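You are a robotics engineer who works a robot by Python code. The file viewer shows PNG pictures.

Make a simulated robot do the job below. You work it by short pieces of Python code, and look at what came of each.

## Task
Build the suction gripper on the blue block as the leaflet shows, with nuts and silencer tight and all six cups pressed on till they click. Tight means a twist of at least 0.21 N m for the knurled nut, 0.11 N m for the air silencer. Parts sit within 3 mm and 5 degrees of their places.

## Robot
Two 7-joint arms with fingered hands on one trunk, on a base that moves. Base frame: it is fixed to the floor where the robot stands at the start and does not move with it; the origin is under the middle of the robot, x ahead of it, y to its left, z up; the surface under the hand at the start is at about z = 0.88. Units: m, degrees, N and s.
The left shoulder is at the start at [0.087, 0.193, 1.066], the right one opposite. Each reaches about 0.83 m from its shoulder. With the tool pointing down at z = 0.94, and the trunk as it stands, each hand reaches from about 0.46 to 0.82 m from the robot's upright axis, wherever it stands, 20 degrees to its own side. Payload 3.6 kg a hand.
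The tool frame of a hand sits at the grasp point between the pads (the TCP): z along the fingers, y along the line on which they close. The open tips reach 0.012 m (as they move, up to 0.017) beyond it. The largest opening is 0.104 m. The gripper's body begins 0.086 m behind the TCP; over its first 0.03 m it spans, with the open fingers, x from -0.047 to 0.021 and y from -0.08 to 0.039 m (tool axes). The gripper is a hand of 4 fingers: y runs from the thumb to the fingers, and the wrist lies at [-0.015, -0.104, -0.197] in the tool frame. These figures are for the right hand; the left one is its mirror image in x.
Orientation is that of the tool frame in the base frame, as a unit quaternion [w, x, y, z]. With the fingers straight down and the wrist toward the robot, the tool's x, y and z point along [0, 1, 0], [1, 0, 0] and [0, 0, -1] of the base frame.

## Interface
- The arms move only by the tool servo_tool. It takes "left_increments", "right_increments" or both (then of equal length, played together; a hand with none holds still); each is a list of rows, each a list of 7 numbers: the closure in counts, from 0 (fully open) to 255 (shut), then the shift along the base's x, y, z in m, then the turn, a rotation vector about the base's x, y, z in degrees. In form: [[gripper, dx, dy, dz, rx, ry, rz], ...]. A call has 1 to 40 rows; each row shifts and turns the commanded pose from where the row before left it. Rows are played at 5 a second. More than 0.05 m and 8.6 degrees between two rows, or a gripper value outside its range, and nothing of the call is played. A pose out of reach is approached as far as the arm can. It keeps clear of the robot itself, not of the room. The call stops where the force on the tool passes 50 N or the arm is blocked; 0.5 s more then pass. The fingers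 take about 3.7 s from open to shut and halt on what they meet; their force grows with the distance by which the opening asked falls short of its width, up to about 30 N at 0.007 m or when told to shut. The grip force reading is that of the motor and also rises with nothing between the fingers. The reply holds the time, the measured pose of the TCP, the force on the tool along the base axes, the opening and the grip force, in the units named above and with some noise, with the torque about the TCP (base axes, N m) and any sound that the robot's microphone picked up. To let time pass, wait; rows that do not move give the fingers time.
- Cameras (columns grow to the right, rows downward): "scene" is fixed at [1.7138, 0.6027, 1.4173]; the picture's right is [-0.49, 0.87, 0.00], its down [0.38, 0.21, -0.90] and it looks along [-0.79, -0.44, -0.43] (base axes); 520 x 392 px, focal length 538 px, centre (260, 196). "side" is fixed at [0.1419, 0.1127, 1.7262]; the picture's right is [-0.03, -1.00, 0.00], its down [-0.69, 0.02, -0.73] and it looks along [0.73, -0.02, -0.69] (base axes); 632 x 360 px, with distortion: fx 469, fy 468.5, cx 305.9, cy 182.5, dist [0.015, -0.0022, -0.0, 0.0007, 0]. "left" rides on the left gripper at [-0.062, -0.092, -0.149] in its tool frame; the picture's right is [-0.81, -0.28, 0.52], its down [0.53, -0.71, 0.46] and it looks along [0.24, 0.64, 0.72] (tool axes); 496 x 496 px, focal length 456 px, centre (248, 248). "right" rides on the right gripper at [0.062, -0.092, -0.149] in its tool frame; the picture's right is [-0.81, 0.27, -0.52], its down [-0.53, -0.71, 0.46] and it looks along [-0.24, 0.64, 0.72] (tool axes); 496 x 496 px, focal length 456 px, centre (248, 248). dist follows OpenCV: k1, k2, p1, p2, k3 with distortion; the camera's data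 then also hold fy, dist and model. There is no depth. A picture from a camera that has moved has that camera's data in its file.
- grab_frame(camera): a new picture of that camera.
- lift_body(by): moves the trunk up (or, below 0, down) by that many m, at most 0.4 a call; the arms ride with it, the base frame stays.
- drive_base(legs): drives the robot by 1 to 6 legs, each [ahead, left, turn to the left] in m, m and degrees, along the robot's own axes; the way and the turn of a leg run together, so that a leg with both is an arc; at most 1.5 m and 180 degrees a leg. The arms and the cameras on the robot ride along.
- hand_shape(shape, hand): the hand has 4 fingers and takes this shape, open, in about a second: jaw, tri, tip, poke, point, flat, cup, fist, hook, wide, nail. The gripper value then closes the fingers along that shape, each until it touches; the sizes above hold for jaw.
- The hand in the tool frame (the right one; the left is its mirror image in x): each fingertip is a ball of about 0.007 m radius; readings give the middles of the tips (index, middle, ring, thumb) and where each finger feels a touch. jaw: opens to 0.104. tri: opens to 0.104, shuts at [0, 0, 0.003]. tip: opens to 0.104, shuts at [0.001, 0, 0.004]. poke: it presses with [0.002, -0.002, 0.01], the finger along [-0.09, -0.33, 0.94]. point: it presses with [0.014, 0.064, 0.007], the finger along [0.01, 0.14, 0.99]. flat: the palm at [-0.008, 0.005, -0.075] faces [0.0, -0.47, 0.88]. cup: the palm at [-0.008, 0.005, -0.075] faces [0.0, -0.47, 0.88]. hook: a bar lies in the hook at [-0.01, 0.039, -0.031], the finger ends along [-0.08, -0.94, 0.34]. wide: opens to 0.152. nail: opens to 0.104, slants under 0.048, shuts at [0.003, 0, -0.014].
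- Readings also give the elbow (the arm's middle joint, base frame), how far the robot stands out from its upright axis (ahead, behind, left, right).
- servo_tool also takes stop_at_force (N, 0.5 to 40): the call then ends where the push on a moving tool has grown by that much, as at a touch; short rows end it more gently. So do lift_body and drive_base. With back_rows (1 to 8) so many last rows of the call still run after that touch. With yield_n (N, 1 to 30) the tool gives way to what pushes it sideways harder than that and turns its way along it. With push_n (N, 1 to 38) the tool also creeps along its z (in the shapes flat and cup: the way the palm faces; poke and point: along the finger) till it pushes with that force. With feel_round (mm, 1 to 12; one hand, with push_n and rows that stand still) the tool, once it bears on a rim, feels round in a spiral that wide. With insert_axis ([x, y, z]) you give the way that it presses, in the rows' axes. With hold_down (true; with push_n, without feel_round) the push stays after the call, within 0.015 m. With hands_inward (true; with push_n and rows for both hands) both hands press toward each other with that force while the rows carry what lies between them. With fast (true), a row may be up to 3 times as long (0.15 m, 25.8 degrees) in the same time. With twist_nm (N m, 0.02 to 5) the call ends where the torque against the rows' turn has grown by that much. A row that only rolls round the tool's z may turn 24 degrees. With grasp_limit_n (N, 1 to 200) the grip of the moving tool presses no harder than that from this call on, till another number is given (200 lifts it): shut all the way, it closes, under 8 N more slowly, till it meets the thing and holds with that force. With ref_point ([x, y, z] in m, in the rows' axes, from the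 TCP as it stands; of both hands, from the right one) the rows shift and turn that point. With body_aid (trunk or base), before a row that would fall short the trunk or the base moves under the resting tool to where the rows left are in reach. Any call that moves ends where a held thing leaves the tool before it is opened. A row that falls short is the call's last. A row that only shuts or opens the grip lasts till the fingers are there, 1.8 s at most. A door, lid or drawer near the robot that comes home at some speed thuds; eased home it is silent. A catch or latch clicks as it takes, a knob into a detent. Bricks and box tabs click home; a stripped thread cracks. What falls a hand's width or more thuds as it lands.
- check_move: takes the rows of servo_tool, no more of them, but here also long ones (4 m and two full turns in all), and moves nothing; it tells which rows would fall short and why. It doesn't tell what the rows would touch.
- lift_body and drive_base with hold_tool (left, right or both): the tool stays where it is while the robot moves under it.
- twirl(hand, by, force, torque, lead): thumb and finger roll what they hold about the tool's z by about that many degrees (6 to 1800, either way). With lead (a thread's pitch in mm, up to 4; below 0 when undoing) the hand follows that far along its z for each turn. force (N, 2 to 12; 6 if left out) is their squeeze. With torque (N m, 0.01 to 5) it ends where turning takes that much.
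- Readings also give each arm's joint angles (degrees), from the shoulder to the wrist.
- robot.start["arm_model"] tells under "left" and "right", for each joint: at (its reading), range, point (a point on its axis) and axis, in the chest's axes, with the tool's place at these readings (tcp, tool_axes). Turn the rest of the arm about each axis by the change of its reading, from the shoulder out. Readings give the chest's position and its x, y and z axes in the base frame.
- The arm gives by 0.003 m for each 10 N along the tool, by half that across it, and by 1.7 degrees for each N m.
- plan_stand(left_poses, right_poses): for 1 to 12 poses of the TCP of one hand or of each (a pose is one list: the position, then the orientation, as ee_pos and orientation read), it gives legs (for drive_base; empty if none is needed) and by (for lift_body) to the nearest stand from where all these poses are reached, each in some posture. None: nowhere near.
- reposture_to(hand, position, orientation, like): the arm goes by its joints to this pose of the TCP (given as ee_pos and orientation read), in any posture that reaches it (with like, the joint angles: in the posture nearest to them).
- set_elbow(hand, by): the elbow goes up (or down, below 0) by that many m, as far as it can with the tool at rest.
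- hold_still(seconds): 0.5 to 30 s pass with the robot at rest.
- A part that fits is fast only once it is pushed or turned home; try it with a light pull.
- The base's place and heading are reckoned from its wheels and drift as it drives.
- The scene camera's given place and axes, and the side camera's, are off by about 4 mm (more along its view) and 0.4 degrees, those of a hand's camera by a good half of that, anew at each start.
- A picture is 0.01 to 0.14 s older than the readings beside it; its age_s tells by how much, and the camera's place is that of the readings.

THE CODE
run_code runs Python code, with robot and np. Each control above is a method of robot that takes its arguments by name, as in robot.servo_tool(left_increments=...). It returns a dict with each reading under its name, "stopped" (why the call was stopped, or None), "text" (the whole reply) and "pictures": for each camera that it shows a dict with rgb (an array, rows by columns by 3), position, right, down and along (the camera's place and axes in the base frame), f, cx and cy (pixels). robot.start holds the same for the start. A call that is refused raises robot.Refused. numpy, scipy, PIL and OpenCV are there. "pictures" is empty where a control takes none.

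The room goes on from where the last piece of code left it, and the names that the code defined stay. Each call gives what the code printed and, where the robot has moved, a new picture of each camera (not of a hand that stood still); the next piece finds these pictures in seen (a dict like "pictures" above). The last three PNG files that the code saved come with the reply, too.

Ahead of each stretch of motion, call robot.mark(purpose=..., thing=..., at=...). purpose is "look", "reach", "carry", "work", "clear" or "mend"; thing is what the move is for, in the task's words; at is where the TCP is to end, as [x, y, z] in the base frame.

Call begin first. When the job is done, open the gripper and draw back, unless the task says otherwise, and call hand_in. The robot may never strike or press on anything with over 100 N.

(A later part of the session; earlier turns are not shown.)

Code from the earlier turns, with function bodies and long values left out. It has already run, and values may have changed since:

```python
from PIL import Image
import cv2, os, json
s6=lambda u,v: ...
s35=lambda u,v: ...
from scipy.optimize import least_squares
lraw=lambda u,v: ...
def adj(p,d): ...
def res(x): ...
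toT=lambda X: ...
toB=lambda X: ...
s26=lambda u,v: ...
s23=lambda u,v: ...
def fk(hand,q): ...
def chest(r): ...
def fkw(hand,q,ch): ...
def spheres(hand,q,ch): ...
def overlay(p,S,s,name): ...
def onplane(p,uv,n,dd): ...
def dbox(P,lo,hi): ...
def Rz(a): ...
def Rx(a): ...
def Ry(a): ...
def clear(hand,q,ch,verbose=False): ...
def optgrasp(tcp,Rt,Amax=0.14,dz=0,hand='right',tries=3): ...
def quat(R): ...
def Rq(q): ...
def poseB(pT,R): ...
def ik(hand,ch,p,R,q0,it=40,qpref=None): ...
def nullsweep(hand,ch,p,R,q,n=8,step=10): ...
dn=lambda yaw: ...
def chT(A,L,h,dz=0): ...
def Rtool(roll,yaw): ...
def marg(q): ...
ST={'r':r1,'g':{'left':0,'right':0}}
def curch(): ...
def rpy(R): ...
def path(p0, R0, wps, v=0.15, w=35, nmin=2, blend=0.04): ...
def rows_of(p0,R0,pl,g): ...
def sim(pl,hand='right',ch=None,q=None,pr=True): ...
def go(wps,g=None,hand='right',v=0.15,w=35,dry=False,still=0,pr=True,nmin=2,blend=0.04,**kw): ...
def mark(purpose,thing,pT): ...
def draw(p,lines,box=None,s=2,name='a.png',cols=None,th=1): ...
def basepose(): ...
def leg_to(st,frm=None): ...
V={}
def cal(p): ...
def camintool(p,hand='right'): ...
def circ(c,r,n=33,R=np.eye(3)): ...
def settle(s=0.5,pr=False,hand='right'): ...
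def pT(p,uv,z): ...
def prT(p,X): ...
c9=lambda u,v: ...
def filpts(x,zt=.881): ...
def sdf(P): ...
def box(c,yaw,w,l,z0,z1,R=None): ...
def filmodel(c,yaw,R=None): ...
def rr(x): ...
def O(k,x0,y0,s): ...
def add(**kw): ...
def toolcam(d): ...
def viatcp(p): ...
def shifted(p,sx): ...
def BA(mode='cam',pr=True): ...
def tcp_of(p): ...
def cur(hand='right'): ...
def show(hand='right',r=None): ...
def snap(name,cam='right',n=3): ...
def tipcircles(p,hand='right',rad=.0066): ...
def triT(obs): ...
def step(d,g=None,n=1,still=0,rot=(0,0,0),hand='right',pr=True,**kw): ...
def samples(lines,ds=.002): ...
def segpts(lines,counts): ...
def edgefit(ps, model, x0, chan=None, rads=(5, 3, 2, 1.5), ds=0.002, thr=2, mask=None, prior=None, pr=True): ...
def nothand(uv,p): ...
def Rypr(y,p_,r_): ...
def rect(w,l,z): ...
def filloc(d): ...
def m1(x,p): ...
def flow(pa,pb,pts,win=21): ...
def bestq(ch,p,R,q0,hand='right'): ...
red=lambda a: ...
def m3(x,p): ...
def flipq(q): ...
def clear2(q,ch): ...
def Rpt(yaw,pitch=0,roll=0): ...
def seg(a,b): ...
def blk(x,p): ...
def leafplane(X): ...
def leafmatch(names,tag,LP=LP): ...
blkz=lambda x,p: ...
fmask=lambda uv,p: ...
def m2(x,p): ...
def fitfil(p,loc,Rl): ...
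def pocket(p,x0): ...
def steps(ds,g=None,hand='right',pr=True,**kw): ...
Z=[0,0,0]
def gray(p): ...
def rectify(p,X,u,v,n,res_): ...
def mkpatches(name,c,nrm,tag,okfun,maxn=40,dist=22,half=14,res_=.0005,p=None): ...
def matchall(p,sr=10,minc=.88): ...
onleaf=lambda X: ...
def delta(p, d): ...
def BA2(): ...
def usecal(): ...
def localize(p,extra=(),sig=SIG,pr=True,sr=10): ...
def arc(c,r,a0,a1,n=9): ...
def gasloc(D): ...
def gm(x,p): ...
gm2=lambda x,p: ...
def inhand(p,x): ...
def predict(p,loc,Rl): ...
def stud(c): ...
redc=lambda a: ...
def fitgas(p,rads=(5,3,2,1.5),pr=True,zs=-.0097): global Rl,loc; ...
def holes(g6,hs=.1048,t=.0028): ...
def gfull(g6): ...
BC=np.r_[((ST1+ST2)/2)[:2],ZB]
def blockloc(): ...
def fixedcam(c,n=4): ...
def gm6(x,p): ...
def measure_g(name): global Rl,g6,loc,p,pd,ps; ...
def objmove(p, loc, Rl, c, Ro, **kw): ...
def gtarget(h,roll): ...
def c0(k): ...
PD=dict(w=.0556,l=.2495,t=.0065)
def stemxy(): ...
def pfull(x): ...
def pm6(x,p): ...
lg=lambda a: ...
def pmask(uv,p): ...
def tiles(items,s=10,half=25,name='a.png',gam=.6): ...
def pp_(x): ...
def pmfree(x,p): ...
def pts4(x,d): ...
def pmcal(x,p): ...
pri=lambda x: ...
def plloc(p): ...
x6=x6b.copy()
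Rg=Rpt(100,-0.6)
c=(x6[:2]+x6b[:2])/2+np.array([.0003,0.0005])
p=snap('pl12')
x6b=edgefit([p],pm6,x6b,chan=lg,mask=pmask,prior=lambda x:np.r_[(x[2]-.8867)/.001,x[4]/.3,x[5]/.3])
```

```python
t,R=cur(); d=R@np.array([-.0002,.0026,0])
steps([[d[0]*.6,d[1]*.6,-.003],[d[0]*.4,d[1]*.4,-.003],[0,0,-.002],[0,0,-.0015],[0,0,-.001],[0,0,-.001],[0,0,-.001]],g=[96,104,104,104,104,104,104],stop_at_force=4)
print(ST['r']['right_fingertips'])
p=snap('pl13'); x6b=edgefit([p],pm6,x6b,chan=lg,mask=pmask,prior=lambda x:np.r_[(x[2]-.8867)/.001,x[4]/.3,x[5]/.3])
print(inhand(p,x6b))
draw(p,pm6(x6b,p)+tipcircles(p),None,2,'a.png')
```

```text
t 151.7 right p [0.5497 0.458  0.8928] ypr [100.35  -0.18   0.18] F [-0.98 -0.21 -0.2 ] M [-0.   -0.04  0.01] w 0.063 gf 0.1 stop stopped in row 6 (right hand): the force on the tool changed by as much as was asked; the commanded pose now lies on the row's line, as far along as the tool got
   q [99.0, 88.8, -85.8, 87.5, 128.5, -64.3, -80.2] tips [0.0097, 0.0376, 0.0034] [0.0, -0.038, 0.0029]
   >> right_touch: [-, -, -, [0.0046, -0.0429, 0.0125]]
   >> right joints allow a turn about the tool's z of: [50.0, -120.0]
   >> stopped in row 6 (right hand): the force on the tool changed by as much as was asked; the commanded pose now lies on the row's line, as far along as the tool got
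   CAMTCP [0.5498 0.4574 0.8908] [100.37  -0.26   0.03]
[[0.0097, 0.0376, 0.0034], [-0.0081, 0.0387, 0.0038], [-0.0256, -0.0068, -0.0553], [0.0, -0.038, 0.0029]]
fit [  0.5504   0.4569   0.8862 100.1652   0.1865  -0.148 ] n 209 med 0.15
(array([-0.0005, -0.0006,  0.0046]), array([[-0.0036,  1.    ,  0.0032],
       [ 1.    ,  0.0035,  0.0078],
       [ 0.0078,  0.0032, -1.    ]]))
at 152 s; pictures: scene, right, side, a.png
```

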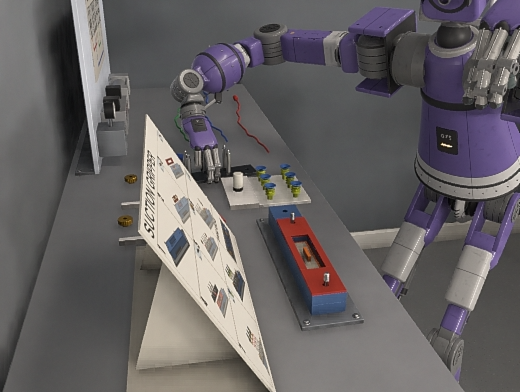

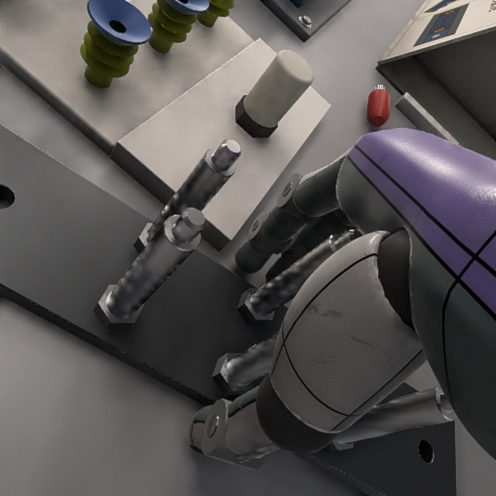

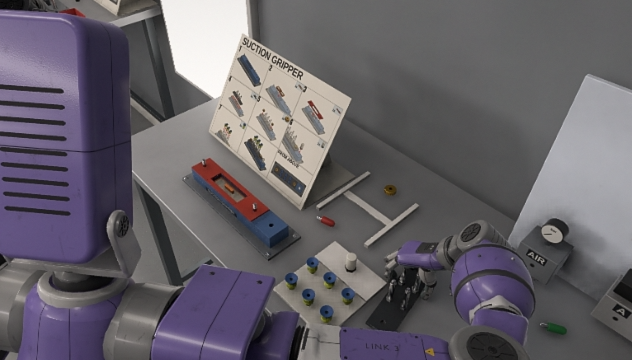

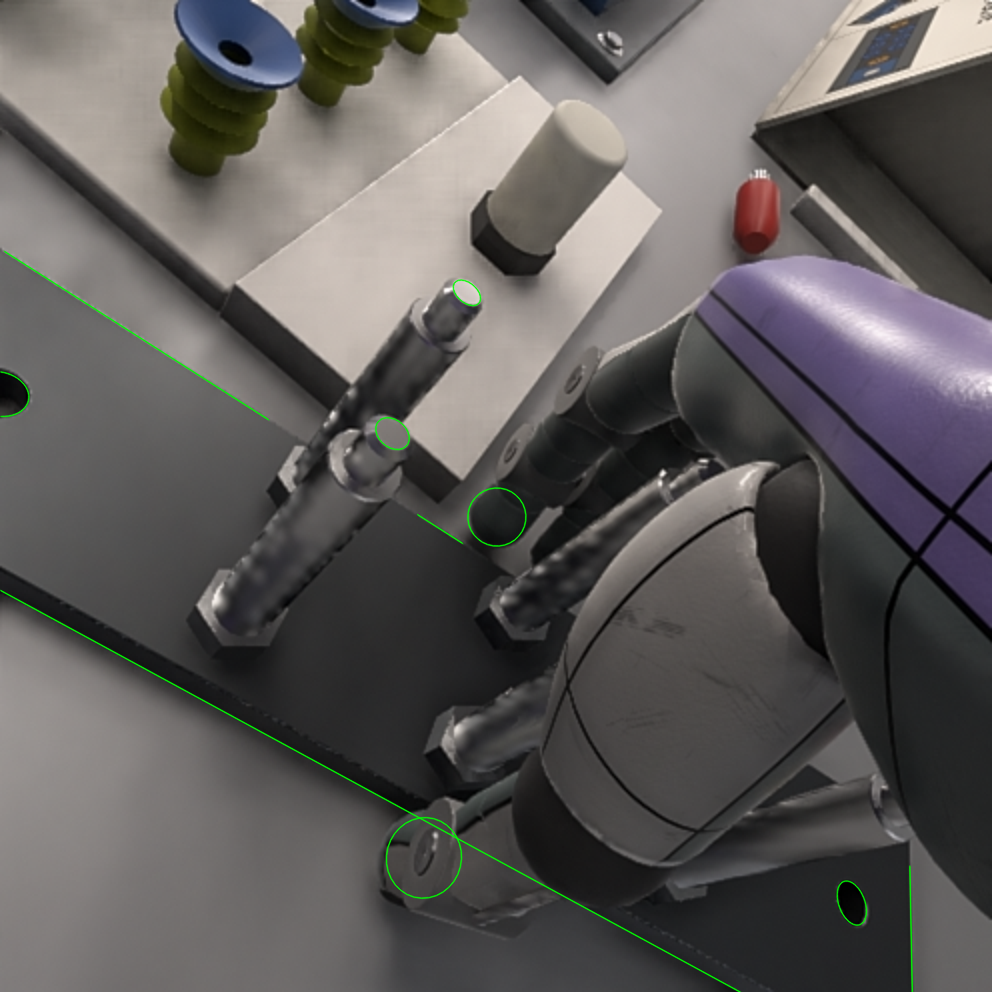

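```python
steps([Z,[0,0,-.001],[0,0,-.002],[0,0,-.002],Z,Z],g=[122]*6,grasp_limit_n=12)
print(ST['r']['right_fingertips'])
p=snap('pl14'); x6b=edgefit([p],pm6,x6b,chan=lg,mask=pmask,prior=lambda x:np.r_[(x[2]-.8867)/.003,x[4]/.5,x[5]/.5])
print(inhand(p,x6b))
draw(p,pm6(x6b,p)+tipcircles(p),None,2,'a.png')
```

```text
t 153.4 right p [0.5497 0.4581 0.8923] ypr [100.21  -0.22   0.08] F [-0.1  -0.54 10.57] M [-0.18 -0.01 -0.02] w 0.0549 gf 0.1 stop None
   q [98.8, 88.8, -85.8, 87.4, 128.4, -64.1, -80.3] tips [0.0088, 0.0344, 0.0042] [0.0005, -0.0362, 0.0031]
   >> right_touch: [[0.0133, 0.0356, 0.0123], [-0.0117, 0.0324, 0.0109], -, [0.005, -0.0396, 0.0106]]
   >> right joints allow a turn about the tool's z of: [50.0, -120.0]
   CAMTCP [0.5507 0.4583 0.892 ] [100.21  -0.28   0.01]
[[0.0088, 0.0344, 0.0042], [-0.0089, 0.0342, 0.0037], [-0.025, -0.007, -0.0548], [0.0005, -0.0362, 0.0031]]
fit [ 0.5508  0.4584  0.8873 99.8343 -0.7959 -0.4428] n 183 med 0.19
(array([-0.0001,  0.    ,  0.0047]), array([[-0.0066,  0.9999,  0.008 ],
       [ 0.9999,  0.0066, -0.0089],
       [-0.0089,  0.0079, -0.9999]]))
at 153 s; pictures: scene, right, side, a.png
```

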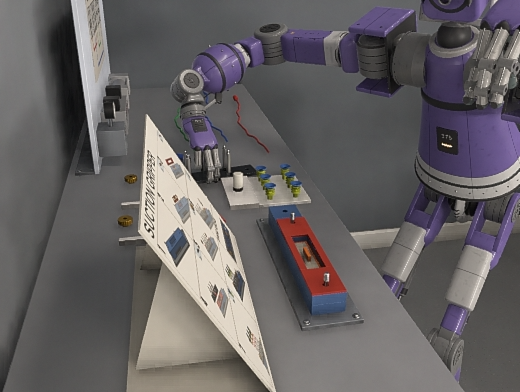

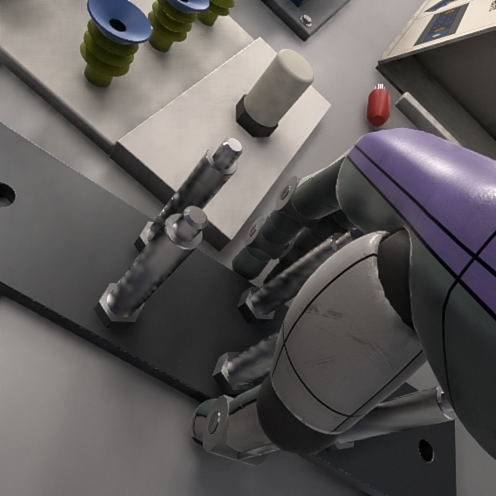

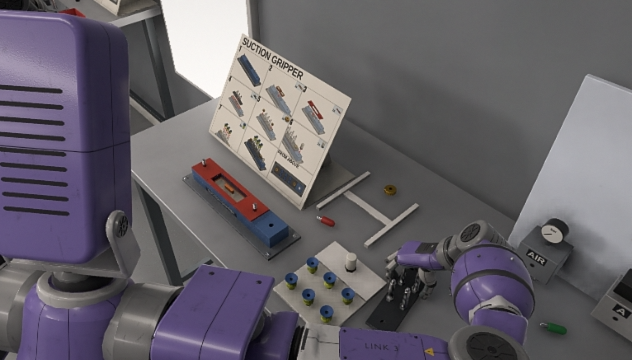

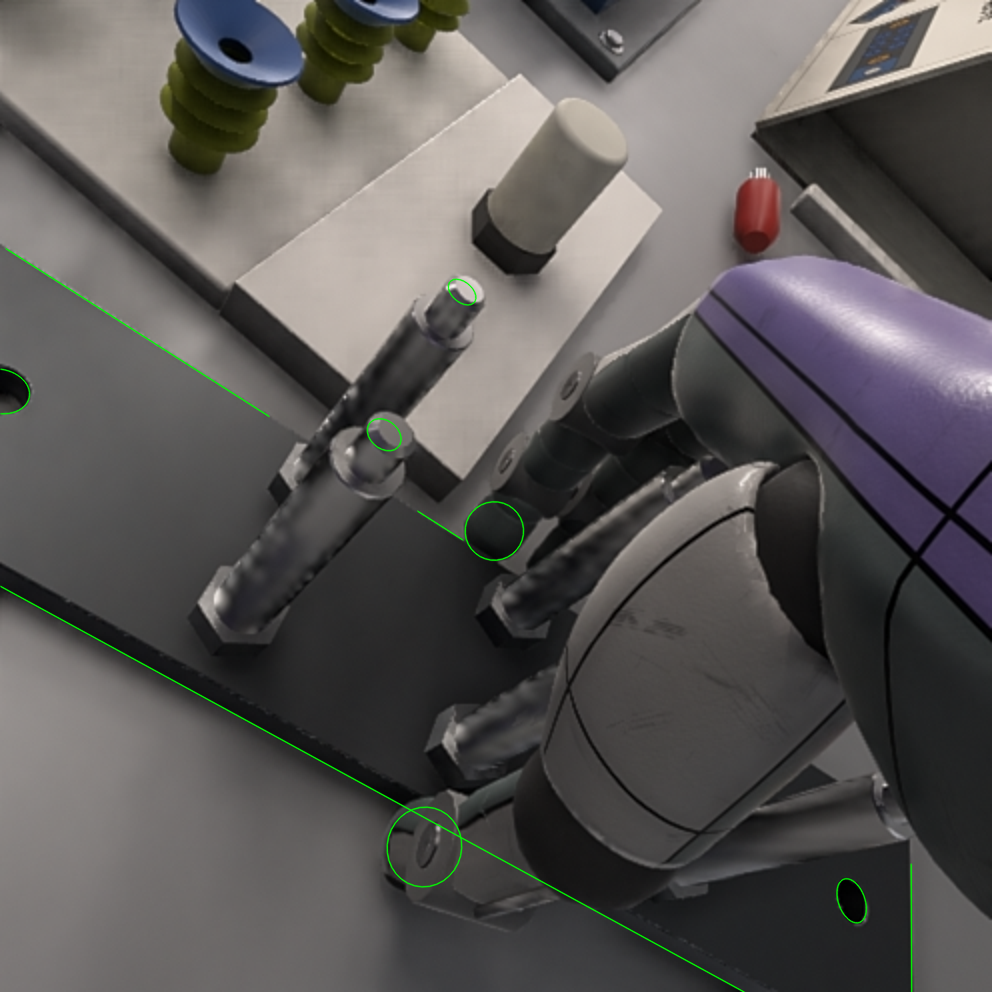

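```python
steps([Z,Z,Z,Z],g=255,grasp_limit_n=12)
print(ST['r']['right_fingertips'])
p=snap('pl15'); x6b=edgefit([p],pm6,np.r_[x6b[:3],100.1,0,0],chan=lg,mask=pmask,prior=lambda x:np.r_[(x[2]-.8867)/.003,x[4]/.3,x[5]/.3])
print(inhand(p,x6b))
draw(p,pm6(x6b,p)+tipcircles(p),None,2,'a.png')
```

```text
t 155.1 right p [0.5499 0.4581 0.8924] ypr [100.21  -0.07   0.15] F [-0.04  0.33 10.42] M [-0.22  0.06  0.  ] w 0.0498 gf 12.1 stop None
   q [98.8, 88.8, -85.7, 87.4, 128.4, -64.1, -80.2] tips [0.009, 0.0305, 0.0048] [0.0002, -0.035, 0.0026]
   >> right_touch: [[0.0112, 0.0286, 0.0073], [-0.0091, 0.0275, 0.0055], -, [0.0012, -0.0342, 0.0065]]
   >> right joints allow a turn about the tool's z of: [50.0, -120.0]
   CAMTCP [0.5509 0.4583 0.8921] [100.14  -0.23   0.01]
[[0.009, 0.0305, 0.0048], [-0.0076, 0.0315, 0.0042], [-0.0252, -0.0076, -0.0628], [0.0002, -0.035, 0.0026]]
fit [  0.5513   0.4572   0.8878 100.0457   0.0606  -0.0523] n 208 med 0.15
(array([-0.0003, -0.0011,  0.0042]), array([[-0.0017,  1.    ,  0.0011],
       [ 1.    ,  0.0017,  0.0051],
       [ 0.0051,  0.0011, -1.    ]]))
at 155 s; pictures: scene, right, side, a.png
```

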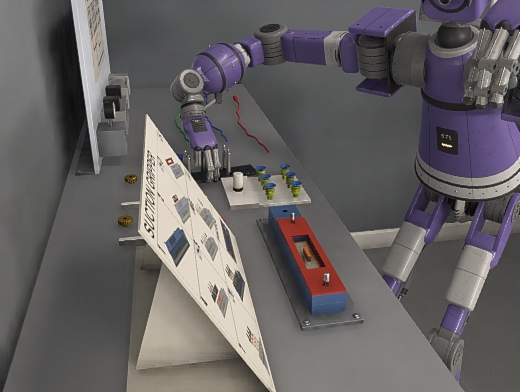

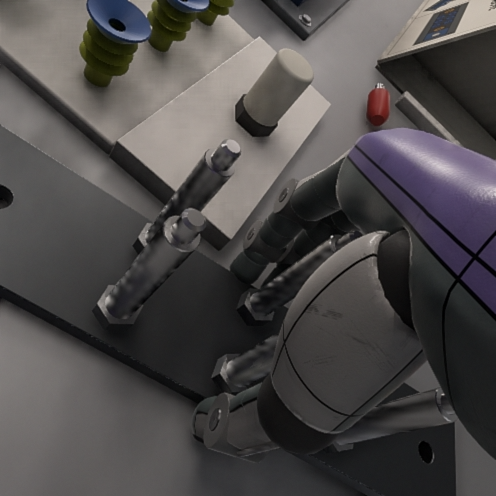

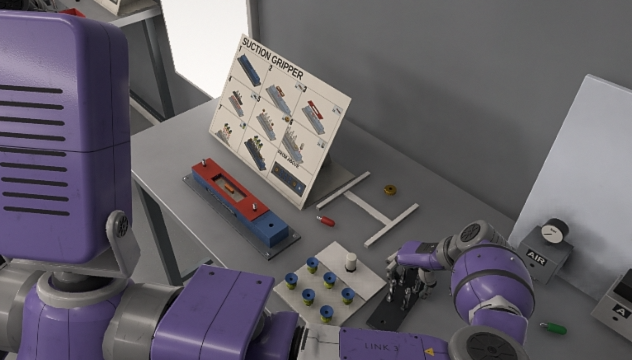

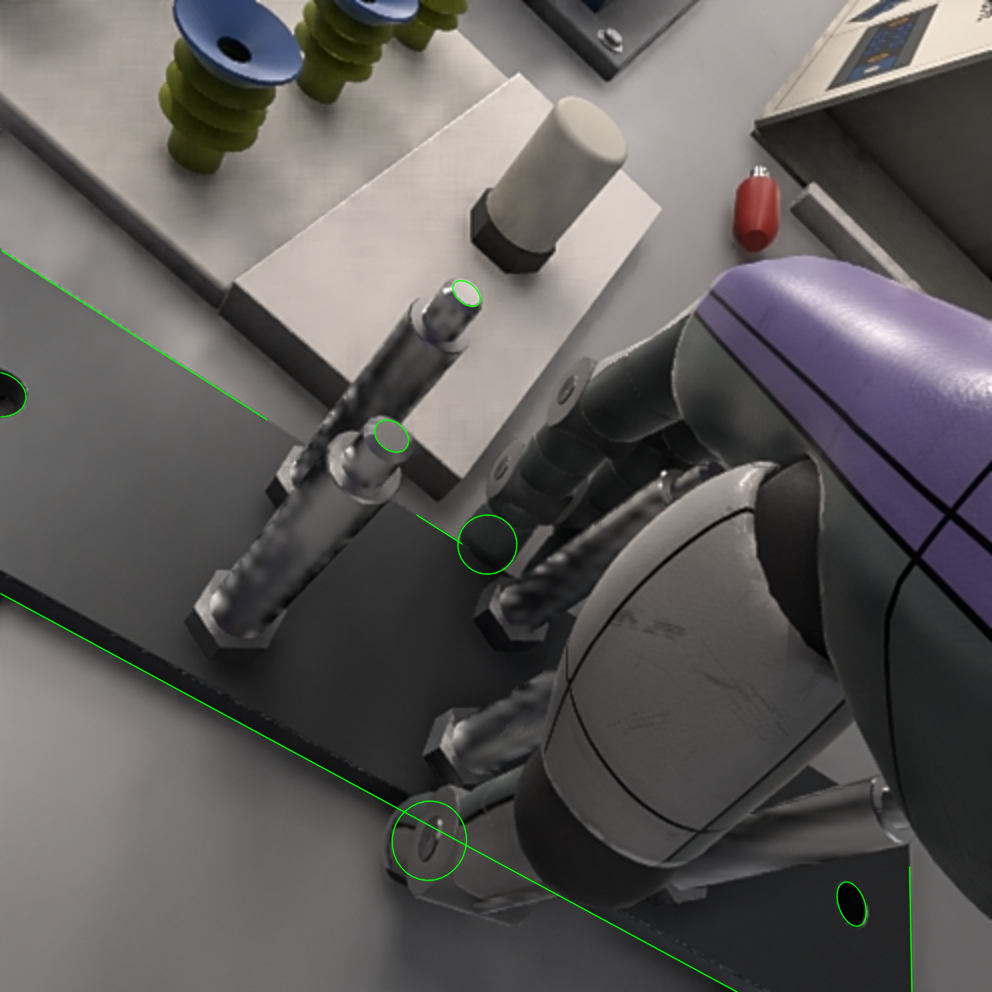

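```python
t,R=cur(); mark('carry','stem plate',[BC[0],BC[1],0.941])
steps([[0,0,.002],[0,0,.002],[0,0,.002],[0,0,.002],[0,0,.002],[0,0,.002],Z,Z])
print(ST['r']['right_fingertips'])
p=snap('pl16'); x6b=edgefit([p],pm6,predict(p,*inhand(V['pl15'] if 'tcp' in V['pl15'] else p,x6b)),chan=lg,mask=pmask,rads=(9,6,4,2,1.5))
print(inhand(p,x6b))
draw(p,pm6(x6b,p)+tipcircles(p),None,2,'a.png')
```

```text
t 156.7 right p [0.551  0.4583 0.8966] ypr [100.32  -0.25   0.33] F [ 0.25  0.11 -3.61] M [-0.01 -0.02  0.  ] w 0.0454 gf 11.5 stop None
   q [99.1, 89.2, -85.0, 87.8, 128.2, -65.1, -79.6] tips [0.0092, 0.0294, 0.0042] [0.0002, -0.0331, 0.0027]
   >> right_touch: [[0.0093, 0.025, 0.006], [-0.0089, 0.0242, 0.0049], -, [-0.0001, -0.0281, 0.0031]]
   >> right joints allow a turn about the tool's z of: [210.0, -120.0]
   CAMTCP [0.5516 0.4578 0.8971] [100.36  -0.5    0.1 ]
[[0.0092, 0.0294, 0.0042], [-0.0095, 0.0284, 0.0048], [-0.026, -0.005, -0.0665], [0.0002, -0.0331, 0.0027]]
fit [ 0.5521  0.4575  0.888  98.6835  0.0356 -1.1654] n 140 med 0.35
(array([-0.0004, -0.0004,  0.0091]), array([[-0.0292,  0.9993,  0.022 ],
       [ 0.9995,  0.029 ,  0.0099],
       [ 0.0093,  0.0223, -0.9997]]))
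at 157 s; pictures: scene, right, side, a.png
```

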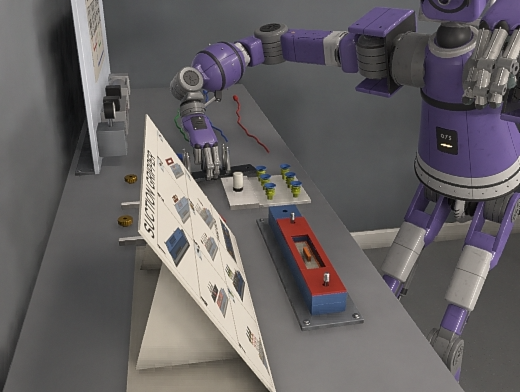

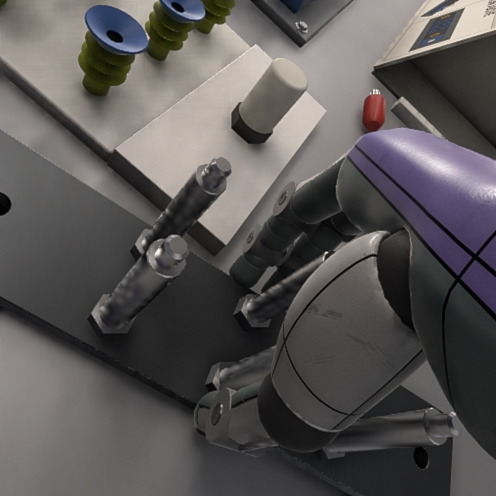

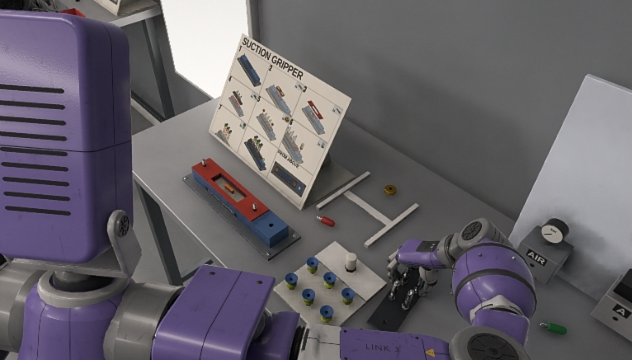

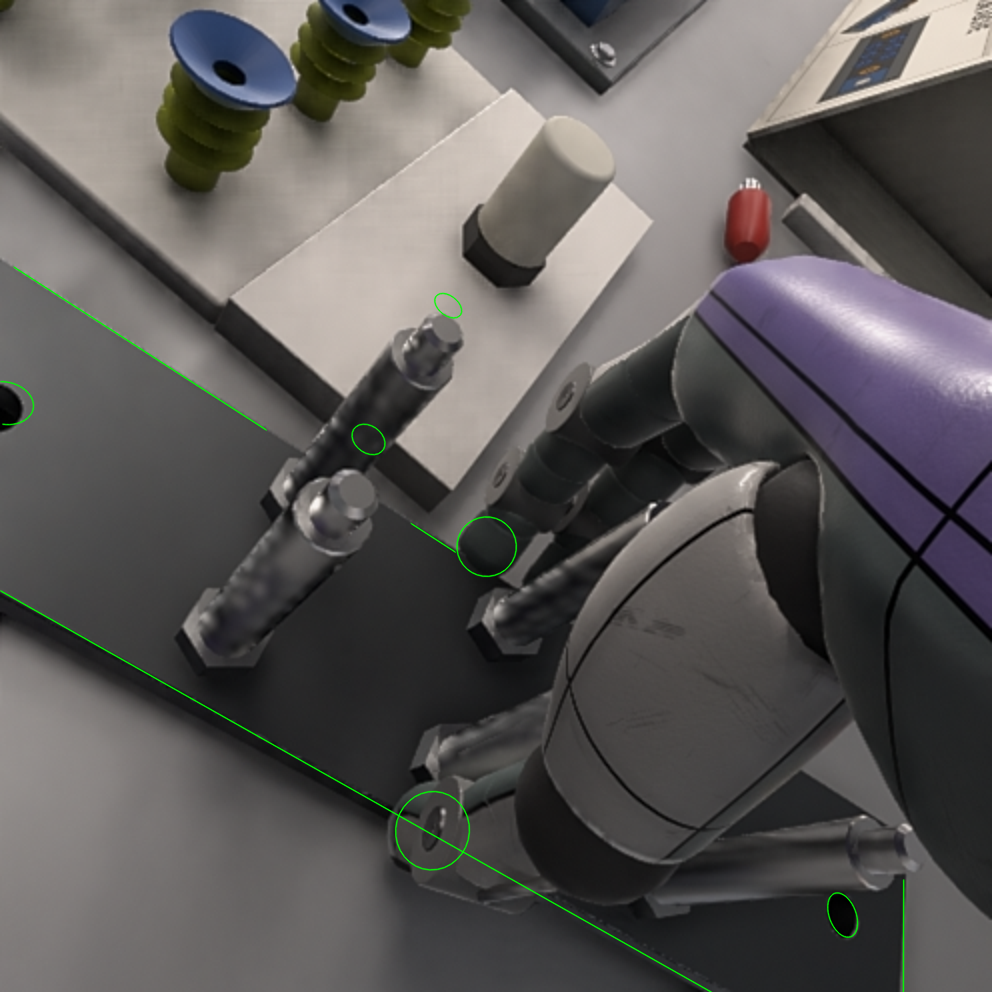

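```python
def ptfit(p,x0,pts):
    # pts: list of (local point, uv)
    s=least_squares(lambda x:np.r_[np.concatenate([prT(p,(x[:3]+Rypr(*x[3:6])@np.array(l))[None])[0]-np.array(u) for l,u in pts]),(x[:3]-x0[:3])/.004,(x[3:]-x0[3:])/4],x0,x_scale=[.001]*3+[1]*3)
    print('ptfit',s.x,s.fun[:-6].round(1)); return s.x
x0=np.array([.5516,.456,.892,100,0,0])
xa=ptfit(p,x0,[([PD['sx'],PD['sy'],PD['sh']],(223,165)),([-PD['sx'],PD['sy'],PD['sh']],(176.5,247)),([0,-.1048,0],(421.5,457.5))])
xa=edgefit([p],pm6,xa,chan=lg,mask=pmask,rads=(5,3,2,1.5)); print(inhand(p,xa)[0])
draw(p,pm6(xa,p)+tipcircles(p),None,2,'a.png')
settle(2,True); print(ST['r']['right_fingertips'])
p=snap('pl17'); xb=edgefit([p],pm6,xa,chan=lg,mask=pmask,rads=(5,3,2,1.5)); print(inhand(p,xb)[0])
draw(p,pm6(xb,p)+tipcircles(p),None,2,'b.png')
```

```text
ptfit [ 0.5524  0.455   0.8903 99.9598 -5.6057 -0.0328] [-0.2 -0.1  0.2  0.  -0.   0.1]
fit [  0.5526   0.4551   0.8899 100.03    -4.8498  -0.0236] n 198 med 0.13
[-0.0005 -0.0029  0.0071]
t 158.7 right p [0.5505 0.4577 0.8987] ypr [100.21  -0.54   0.19] F [ 0.15 -0.19 -3.08] M [ 0.11  0.   -0.06] w 0.0408 gf 12.5 stop None
   q [99.1, 89.3, -84.9, 87.9, 128.3, -65.0, -79.6] tips [0.0083, 0.0259, 0.0036] [-0.0002, -0.0302, 0.0031]
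   >> right_touch: [[0.0126, 0.0261, 0.0115], [-0.0059, 0.0266, 0.0119], -, [0.0002, -0.0257, 0.0041]]
   CAMTCP [0.551  0.457  0.8987] [100.18  -0.42   0.02]
[[0.0083, 0.0259, 0.0036], [-0.0088, 0.0286, 0.0037], [-0.026, -0.005, -0.0665], [-0.0002, -0.0302, 0.0031]]
fit [  0.5515   0.4569   0.8879 100.3058  -5.1069  -0.2241] n 141 med 0.18
[-0.0005 -0.0003  0.0108]
at 159 s; pictures: scene, right, side, a.png, b.png
```

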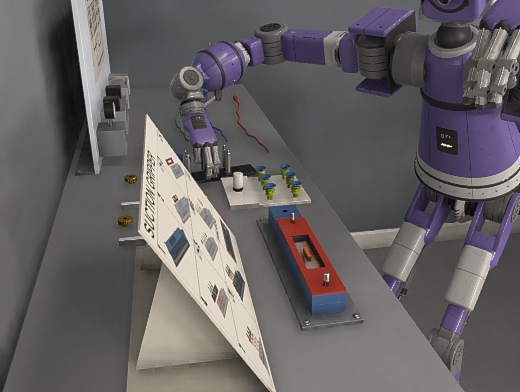

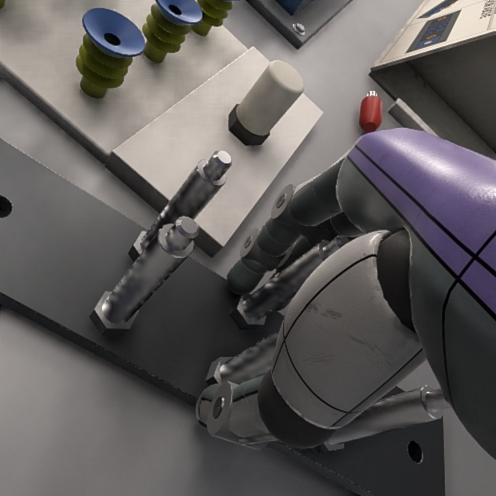

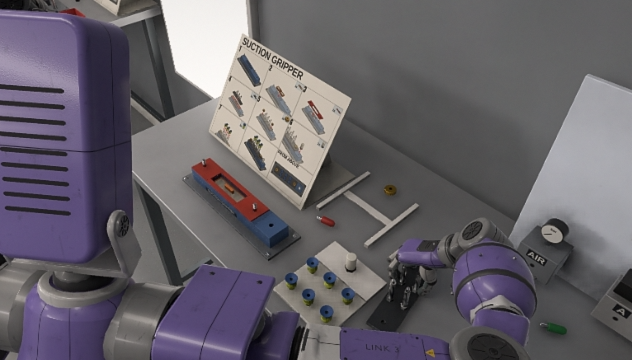

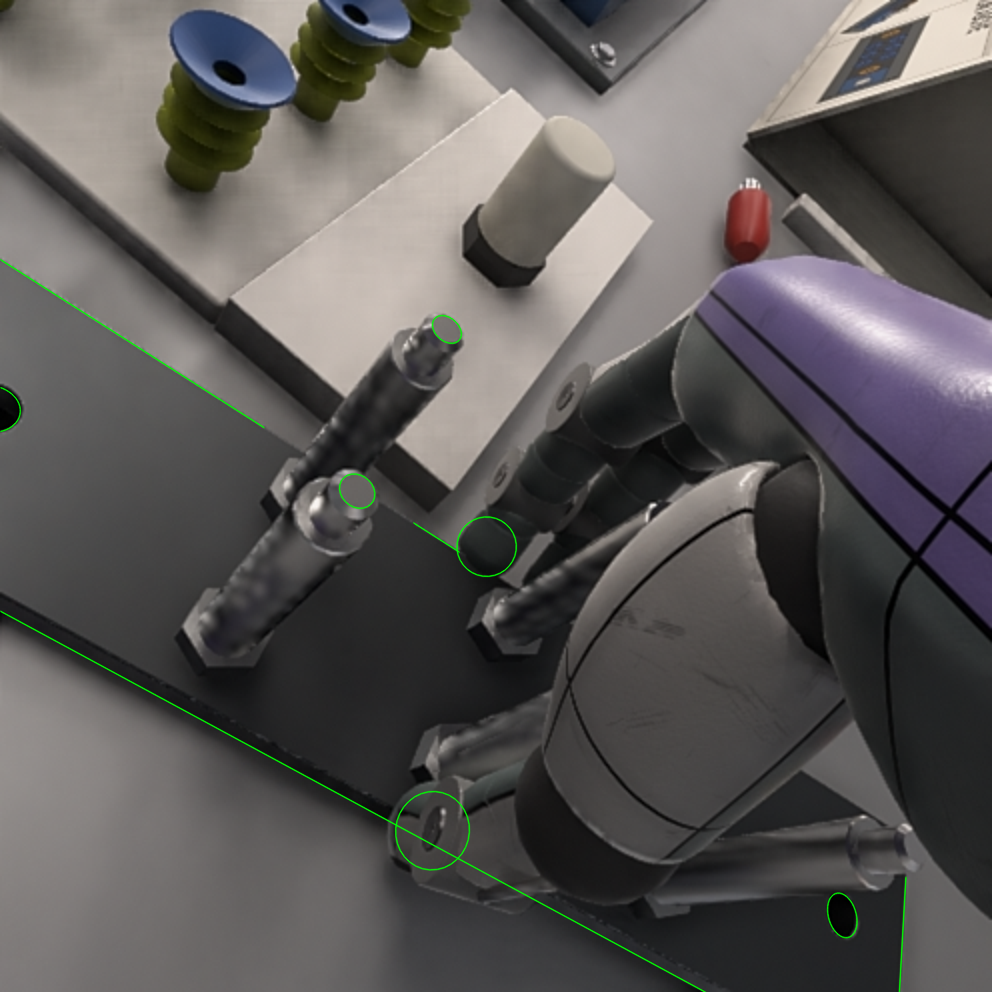

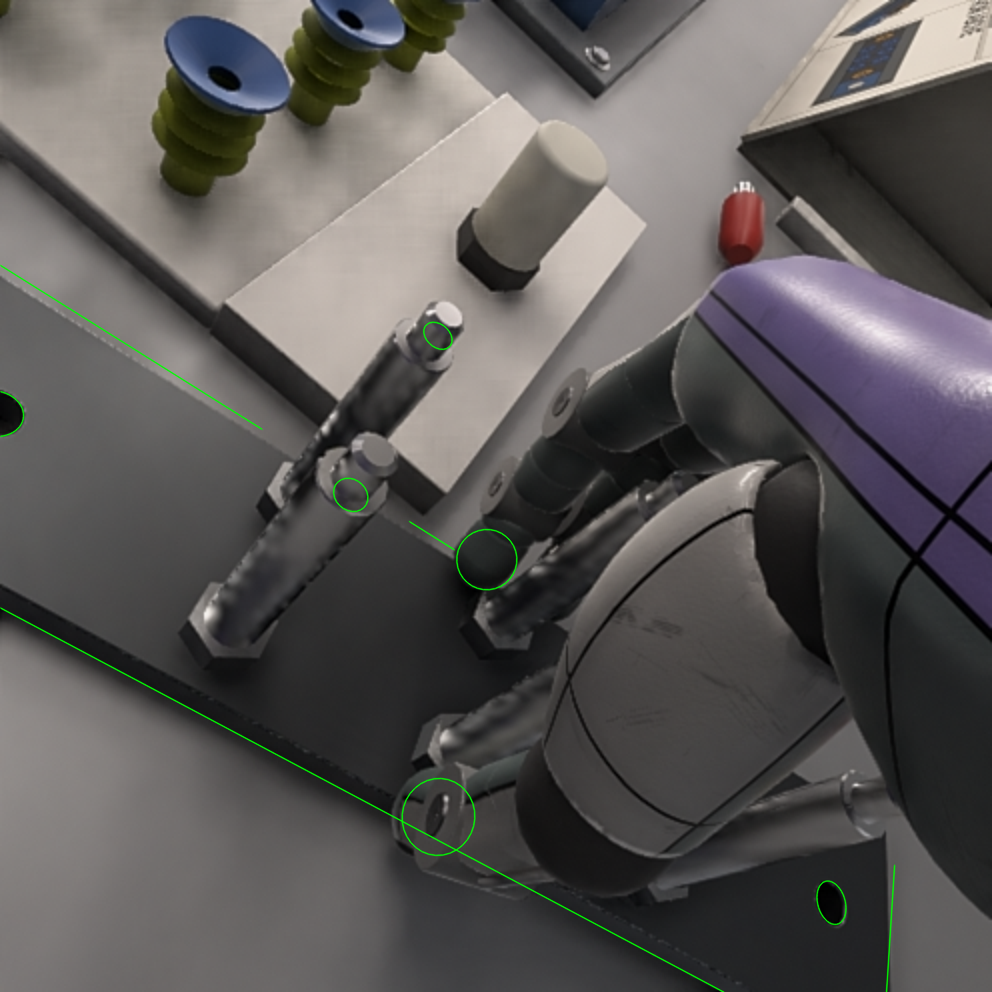

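```python
xb=ptfit(p,x0,[([PD['sx'],PD['sy'],PD['sh']],(223.5,157.5)),([-PD['sx'],PD['sy'],PD['sh']],(188.5,227)),([0,-.1048,0],(415.5,451.5))])
xb=edgefit([p],pm6,xb,chan=lg,mask=pmask,rads=(3,2,1.5)); print(inhand(p,xb)[0])
draw(p,pm6(xb,p)+tipcircles(p),(150,220,330,470),4,'a.png')
r=robot.grab_frame(camera='right'); print(r['text'])
```

```text
ptfit [  0.5514   0.4555   0.8887 100.8463   1.2927   0.0953] [ 0.  -0.1 -0.   0.1  0.   0. ]
fit [  0.5516   0.4569   0.8877 100.3035   1.2033  -0.1074] n 204 med 0.21
[-0.0006 -0.0004  0.011 ]
taken
at 159 s; pictures: a.png
```

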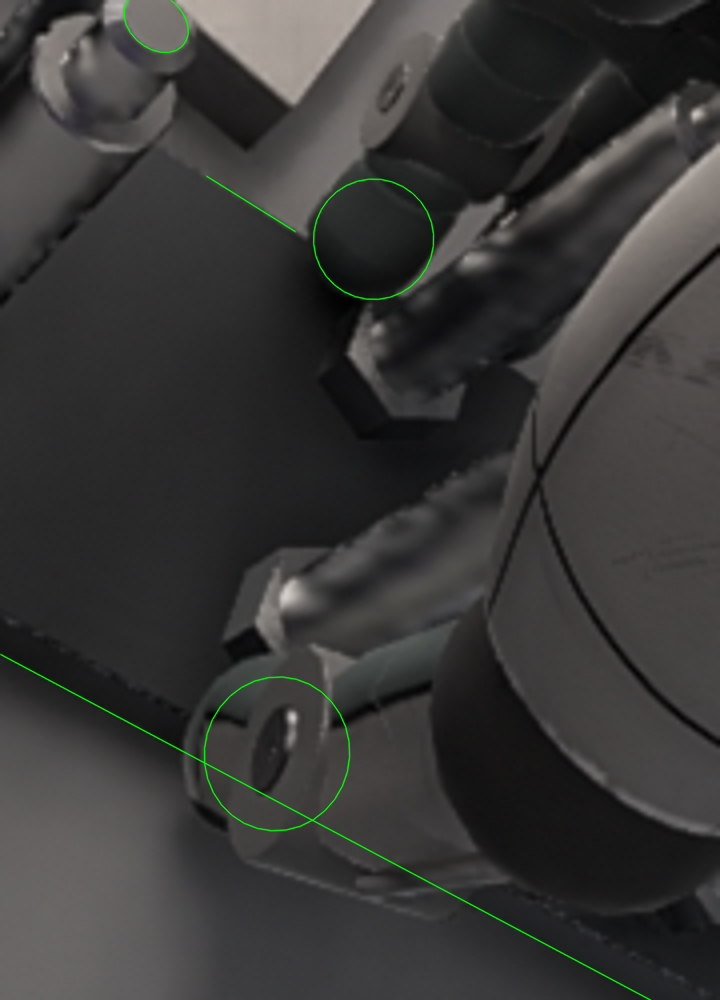

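```python
for k,v in V.items():
    r=v.get('r')
    if r is None or r['t']<60: continue
    print(k,r['t'],r['right_shape'],'tcp',v['tcp'][0].round(4) if 'tcp' in v else None,'F',toT(r.get('right_mean force',r['right_force'])).round(2),'w',r['right_width'],'gf',r['right_grasp_force'])
    if 'right_touch' in r: print('      tips',r['right_fingertips'],'\n      touch',r['right_touch'])
```

```text
.2 nail tcp [0.4307 0.9125 0.9818] F [ 0.25 -0.27 -0.04] w 0.0144 gf 0.1
k1 78.1 nail tcp [0.8161 0.5364 0.9   ] F [0.39 0.13 0.01] w 0.0222 gf 0.1
k2 80.9 nail tcp [0.8184 0.5366 0.8733] F [-0.7  -0.25  0.67] w 0.0224 gf 0.1
      tips [[0.002, 0.0194, -0.0138], [-0.0078, -0.0045, -0.0471], [-0.0252, -0.0065, -0.0551], [0.0012, -0.0187, -0.015]] 
      touch [[-0.0004, 0.036, -0.0158], None, None, None]
k3 84.5 nail tcp [0.8177 0.536  0.8738] F [-0.89 -0.18  3.62] w 0.007 gf 4.7
      tips [[0.0046, 0.0075, -0.0143], [-0.0083, -0.0031, -0.0567], [-0.025, -0.0044, -0.0643], [0.0031, -0.0154, -0.0151]] 
      touch [[0.0001, 0.0036, -0.0089], None, None, [0.0012, -0.0095, -0.0092]]
k4 85.6 nail tcp [0.8188 0.5359 0.8921] F [ 0.2   0.13 -0.52] w 0.0062 gf 5.0
      tips [[0.0045, 0.0089, -0.0129], [-0.0083, -0.0031, -0.0567], [-0.025, -0.0044, -0.0643], [0.0028, -0.0142, -0.0147]] 
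      touch [[0.0019, 0.0031, -0.0075], None, None, [0.0, -0.009, -0.0079]]
k5 90.3 nail tcp [0.8187 0.5359 0.892 ] F [ 0.2   0.13 -0.54] w 0.0042 gf 9.0
      tips [[0.0057, 0.0076, -0.0133], [-0.0089, -0.0017, -0.0577], [-0.0246, -0.0053, -0.0654], [0.0034, -0.0138, -0.0136]] 
      touch [[0.0027, 0.0022, -0.0074], None, None, [0.0012, -0.0092, -0.0079]]
k6 93.3 nail tcp [0.8187 0.5359 0.892 ] F [-0.13  0.1  -0.48] w 0.0042 gf 8.4
      tips [[0.0057, 0.0076, -0.0133], [-0.0089, -0.0017, -0.0577], [-0.0246, -0.0053, -0.0654], [0.0036, -0.0138, -0.0143]] 
      touch [[0.0048, 0.0036, -0.0068], None, None, [0.0024, -0.0086, -0.007]]
k7 100.8 nail tcp [0.4103 0.9145 0.9686] F [ 0.21  0.01 -0.85] w 0.0042 gf 9.1
      tips [[0.0065, 0.0068, -0.0125], [-0.0089, -0.0017, -0.0577], [-0.0246, -0.0053, -0.0654], [0.0036, -0.0138, -0.0143]] 
      touch [[0.0063, 0.0032, -0.0069], None, None, [0.0012, -0.0089, -0.0081]]
k8 102.5 nail tcp [0.4102 0.9164 0.9567] F [ 0.21 -0.08 -0.5 ] w 0.0042 gf 8.8
      tips [[0.0065, 0.0068, -0.0125], [-0.0089, -0.0017, -0.0577], [-0.0246, -0.0053, -0.0654], [0.0036, -0.0138, -0.0143]] 
      touch [[0.0051, 0.0032, -0.0068], None, None, [0.0018, -0.0091, -0.0086]]
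k9 104.0 nail tcp [0.4105 0.9171 0.9495] F [-0.15 -0.27 -0.75] w 0.0042 gf 9.2
      tips [[0.0065, 0.0068, -0.0125], [-0.0089, -0.0017, -0.0577], [-0.0246, -0.0053, -0.0654], [0.0036, -0.0138, -0.0143]] 
      touch [[0.0044, 0.0032, -0.0071], None, None, [0.0021, -0.0092, -0.0079]]
k10 105.1 nail tcp [0.4089 0.9173 0.9445] F [-0.06 -0.16 -0.77] w 0.0042 gf 8.6
      tips [[0.0065, 0.0068, -0.0125], [-0.0089, -0.0017, -0.0577], [-0.0246, -0.0053, -0.0654], [0.0036, -0.0138, -0.0143]] 
      touch [[0.0048, 0.003, -0.0063], None, None, [0.0019, -0.0098, -0.0081]]
k11 106.2 nail tcp [0.4084 0.9165 0.9359] F [-0.55 -0.05 -0.83] w 0.0042 gf 9.3
      tips [[0.0065, 0.0068, -0.0125], [-0.0089, -0.0017, -0.0577], [-0.0246, -0.0053, -0.0654], [0.0036, -0.0138, -0.0143]] 
      touch [[0.0047, 0.0032, -0.0062], None, None, [0.0019, -0.009, -0.0076]]
k12 108.2 nail tcp [0.4112 0.9161 0.9196] F [0.63 0.11 1.5 ] w 0.0046 gf 8.9
      tips [[0.0065, 0.0068, -0.0125], [-0.0089, -0.0017, -0.0577], [-0.0246, -0.0053, -0.0654], [0.0036, -0.0138, -0.0143]] 
      touch [[0.0056, 0.0028, -0.007], None, None, [0.0016, -0.0088, -0.0082]]
k13 111.5 nail tcp [0.4224 0.8902 0.9993] F [0.35 0.1  1.1 ] w 0.0183 gf 0.1
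p1 116.7 tri tcp [0.5516 0.4345 0.9566] F [-0.27  0.02 -0.33] w 0.0748 gf 0.1
p2 120.6 tri tcp [0.5478 0.4343 0.8913] F [-0.13 -0.02  0.45] w 0.0747 gf 0.1
p3 124.0 tri tcp [0.5483 0.4336 0.8924] F [0.8  1.66 2.49] w 0.0469 gf 20.4
      tips [[0.0091, 0.0315, 0.0036], [-0.0089, 0.0307, 0.0039], [-0.0258, -0.0039, -0.0656], [0.0002, -0.0339, 0.0032]] 
      touch [[0.0086, 0.0264, 0.0045], [-0.0093, 0.0277, 0.0056], None, [0.0005, -0.0282, 0.0052]]
p4 125.3 tri tcp [0.55   0.4333 0.9059] F [-0.   -0.09 -3.69] w 0.0388 gf 19.9
      tips [[0.0078, 0.0266, 0.0039], [-0.0088, 0.0289, 0.0054], [-0.0258, -0.0039, -0.0656], [-0.0001, -0.0291, 0.003]] 
      touch [[0.0121, 0.0265, 0.0114], [-0.0061, 0.0278, 0.0129], None, [-0.0006, -0.0255, 0.0042]]
p5 127.3 tri tcp [0.5501 0.4333 0.906 ] F [-0.09  0.01 -3.59] w 0.0378 gf 19.8
      tips [[0.0078, 0.0266, 0.0039], [-0.0088, 0.0289, 0.0054], [-0.0258, -0.0039, -0.0656], [-0.0001, -0.0291, 0.003]] 
      touch [[0.012, 0.0267, 0.0109], [-0.0071, 0.0272, 0.0132], None, [-0.0009, -0.0252, 0.0034]]
p6 132.9 tri tcp [0.5484 0.4334 0.9262] F [0.37 0.25 0.03] w 0.0606 gf 0.0
p7 134.4 tri tcp [0.5536 0.44   0.9273] F [ 0.09 -0.2  -0.47] w 0.0575 gf 0.1
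p8 136.3 tri tcp [0.5543 0.4406 0.9265] F [ 0.17 -0.09 -0.02] w 0.033 gf 8.2
      tips [[0.0094, 0.0196, 0.0039], [-0.008, 0.0232, 0.0038], [-0.0249, -0.0065, -0.0584], [0.0, -0.0272, 0.0041]] 
      touch [[0.0042, 0.0169, 0.0039], [-0.0052, 0.0192, 0.0041], None, [-0.0013, -0.0223, 0.0027]]
p9 137.4 tri tcp [0.5545 0.4398 0.9408] F [-0.02  0.06 -3.45] w 0.0295 gf 11.9
      tips [[0.0081, 0.0135, 0.0032], [-0.0089, 0.0244, 0.0045], [-0.0237, -0.005, -0.0655], [-0.0004, -0.0253, 0.0027]] 
      touch [[0.004, 0.0165, 0.0005], [-0.0055, 0.0205, 0.0052], None, [-0.0012, -0.0192, 0.0033]]
p10 139.4 tri tcp [0.5545 0.4399 0.9413] F [-0.01 -0.23 -3.37] w 0.0142 gf 11.5
      tips [[0.0083, 0.0081, 0.0032], [-0.0107, 0.0084, 0.0018], [-0.0249, -0.004, -0.0661], [0.001, -0.0097, 0.0016]] 
      touch [[0.0039, 0.0049, 0.0024], [-0.0055, 0.0053, 0.0005], None, [0.0013, -0.0044, 0.0008]]
p11 140.6 tri tcp [0.5539 0.4396 0.9411] F [-0.17  0.29 -0.36] w 0.0086 gf 8.2
      tips [[0.0096, 0.0058, 0.0029], [-0.01, 0.0074, 0.0022], [-0.0249, -0.004, -0.0661], [0.001, -0.0097, 0.0016]] 
      touch [[0.0042, 0.0042, 0.0033], [-0.0055, 0.0044, 0.0021], None, [0.0008, -0.004, 0.0014]]
p12 144.6 tri tcp [0.5537 0.4396 0.9411] F [-0.45  1.22  0.8 ] w 0.0067 gf 7.6
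      tips [[0.0089, 0.0047, 0.0025], [-0.01, 0.0074, 0.0022], [-0.0249, -0.004, -0.0661], [0.0019, -0.0102, 0.0019]] 
      touch [[0.0043, 0.003, 0.0032], [-0.0049, 0.0041, 0.0039], None, [0.0001, -0.0048, 0.0024]]
r0 144.6 tri tcp [0.5537 0.4396 0.9411] F [-0.45  1.22  0.8 ] w 0.0067 gf 7.6
      tips [[0.0089, 0.0047, 0.0025], [-0.01, 0.0074, 0.0022], [-0.0249, -0.004, -0.0661], [0.0019, -0.0102, 0.0019]] 
      touch [[0.0043, 0.003, 0.0032], [-0.0049, 0.0041, 0.0039], None, [0.0001, -0.0048, 0.0024]]
pl10 146.5 tri tcp [0.5542 0.4394 0.9684] F [-0.07 -0.08  0.2 ] w 0.0138 gf 0.0
pl11 148.0 tri tcp [0.5525 0.4577 0.9673] F [-0.35 -0.1   0.  ] w 0.0703 gf 0.2
pl12 149.9 tri tcp [0.5501 0.4548 0.9019] F [-0.79  0.16 -0.3 ] w 0.0703 gf 0.1
pl13 151.7 tri tcp [0.5498 0.4574 0.8908] F [-0.98 -0.21 -0.2 ] w 0.063 gf 0.1
      tips [[0.0097, 0.0376, 0.0034], [-0.0081, 0.0387, 0.0038], [-0.0256, -0.0068, -0.0553], [0.0, -0.038, 0.0029]] 
      touch [None, None, None, [0.0046, -0.0429, 0.0125]]
pl14 153.4 tri tcp [0.5507 0.4583 0.892 ] F [-0.1  -0.54 10.57] w 0.0549 gf 0.1
      tips [[0.0088, 0.0344, 0.0042], [-0.0089, 0.0342, 0.0037], [-0.025, -0.007, -0.0548], [0.0005, -0.0362, 0.0031]] 
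      touch [[0.0133, 0.0356, 0.0123], [-0.0117, 0.0324, 0.0109], None, [0.005, -0.0396, 0.0106]]
pl15 155.1 tri tcp [0.5509 0.4583 0.8921] F [-0.04  0.33 10.42] w 0.0498 gf 12.1
      tips [[0.009, 0.0305, 0.0048], [-0.0076, 0.0315, 0.0042], [-0.0252, -0.0076, -0.0628], [0.0002, -0.035, 0.0026]] 
      touch [[0.0112, 0.0286, 0.0073], [-0.0091, 0.0275, 0.0055], None, [0.0012, -0.0342, 0.0065]]
pl16 156.7 tri tcp [0.5516 0.4578 0.8971] F [ 0.25  0.11 -3.61] w 0.0454 gf 11.5
      tips [[0.0092, 0.0294, 0.0042], [-0.0095, 0.0284, 0.0048], [-0.026, -0.005, -0.0665], [0.0002, -0.0331, 0.0027]] 
      touch [[0.0093, 0.025, 0.006], [-0.0089, 0.0242, 0.0049], None, [-0.0001, -0.0281, 0.0031]]
pl17 158.7 tri tcp [0.551  0.457  0.8987] F [ 0.15 -0.19 -3.08] w 0.0408 gf 12.5
      tips [[0.0083, 0.0259, 0.0036], [-0.0088, 0.0286, 0.0037], [-0.026, -0.005, -0.0665], [-0.0002, -0.0302, 0.0031]] 
      touch [[0.0126, 0.0261, 0.0115], [-0.0059, 0.0266, 0.0119], None, [0.0002, -0.0257, 0.0041]]
at 159 s; pictures: none, as the robot has not moved
```

```python
def mont(names,box,s,name,ncol=2):
    ims=[np.array(Image.fromarray(np.clip(V[n]['rgb'],0,255).astype(np.uint8)).crop(box).resize((int((box[2]-box[0])*s),int((box[3]-box[1])*s)),Image.LANCZOS)) for n in names]
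    for im,n in zip(ims,names): cv2.putText(im,n,(5,20),0,.7,(0,255,0),2)
    while len(ims)%ncol: ims.append(np.zeros_like(ims[0]))
    Image.fromarray(np.vstack([np.hstack(ims[i:i+ncol]) for i in range(0,len(ims),ncol)])).save(name)
mont(['p3','p4','p5','pl17'],(0,120,496,496),1.5,'a.png')
mont(['p8','p9','p10','p11'],(0,120,496,496),1.5,'b.png')
```

```text
at 159 s; pictures: a.png, b.png
```

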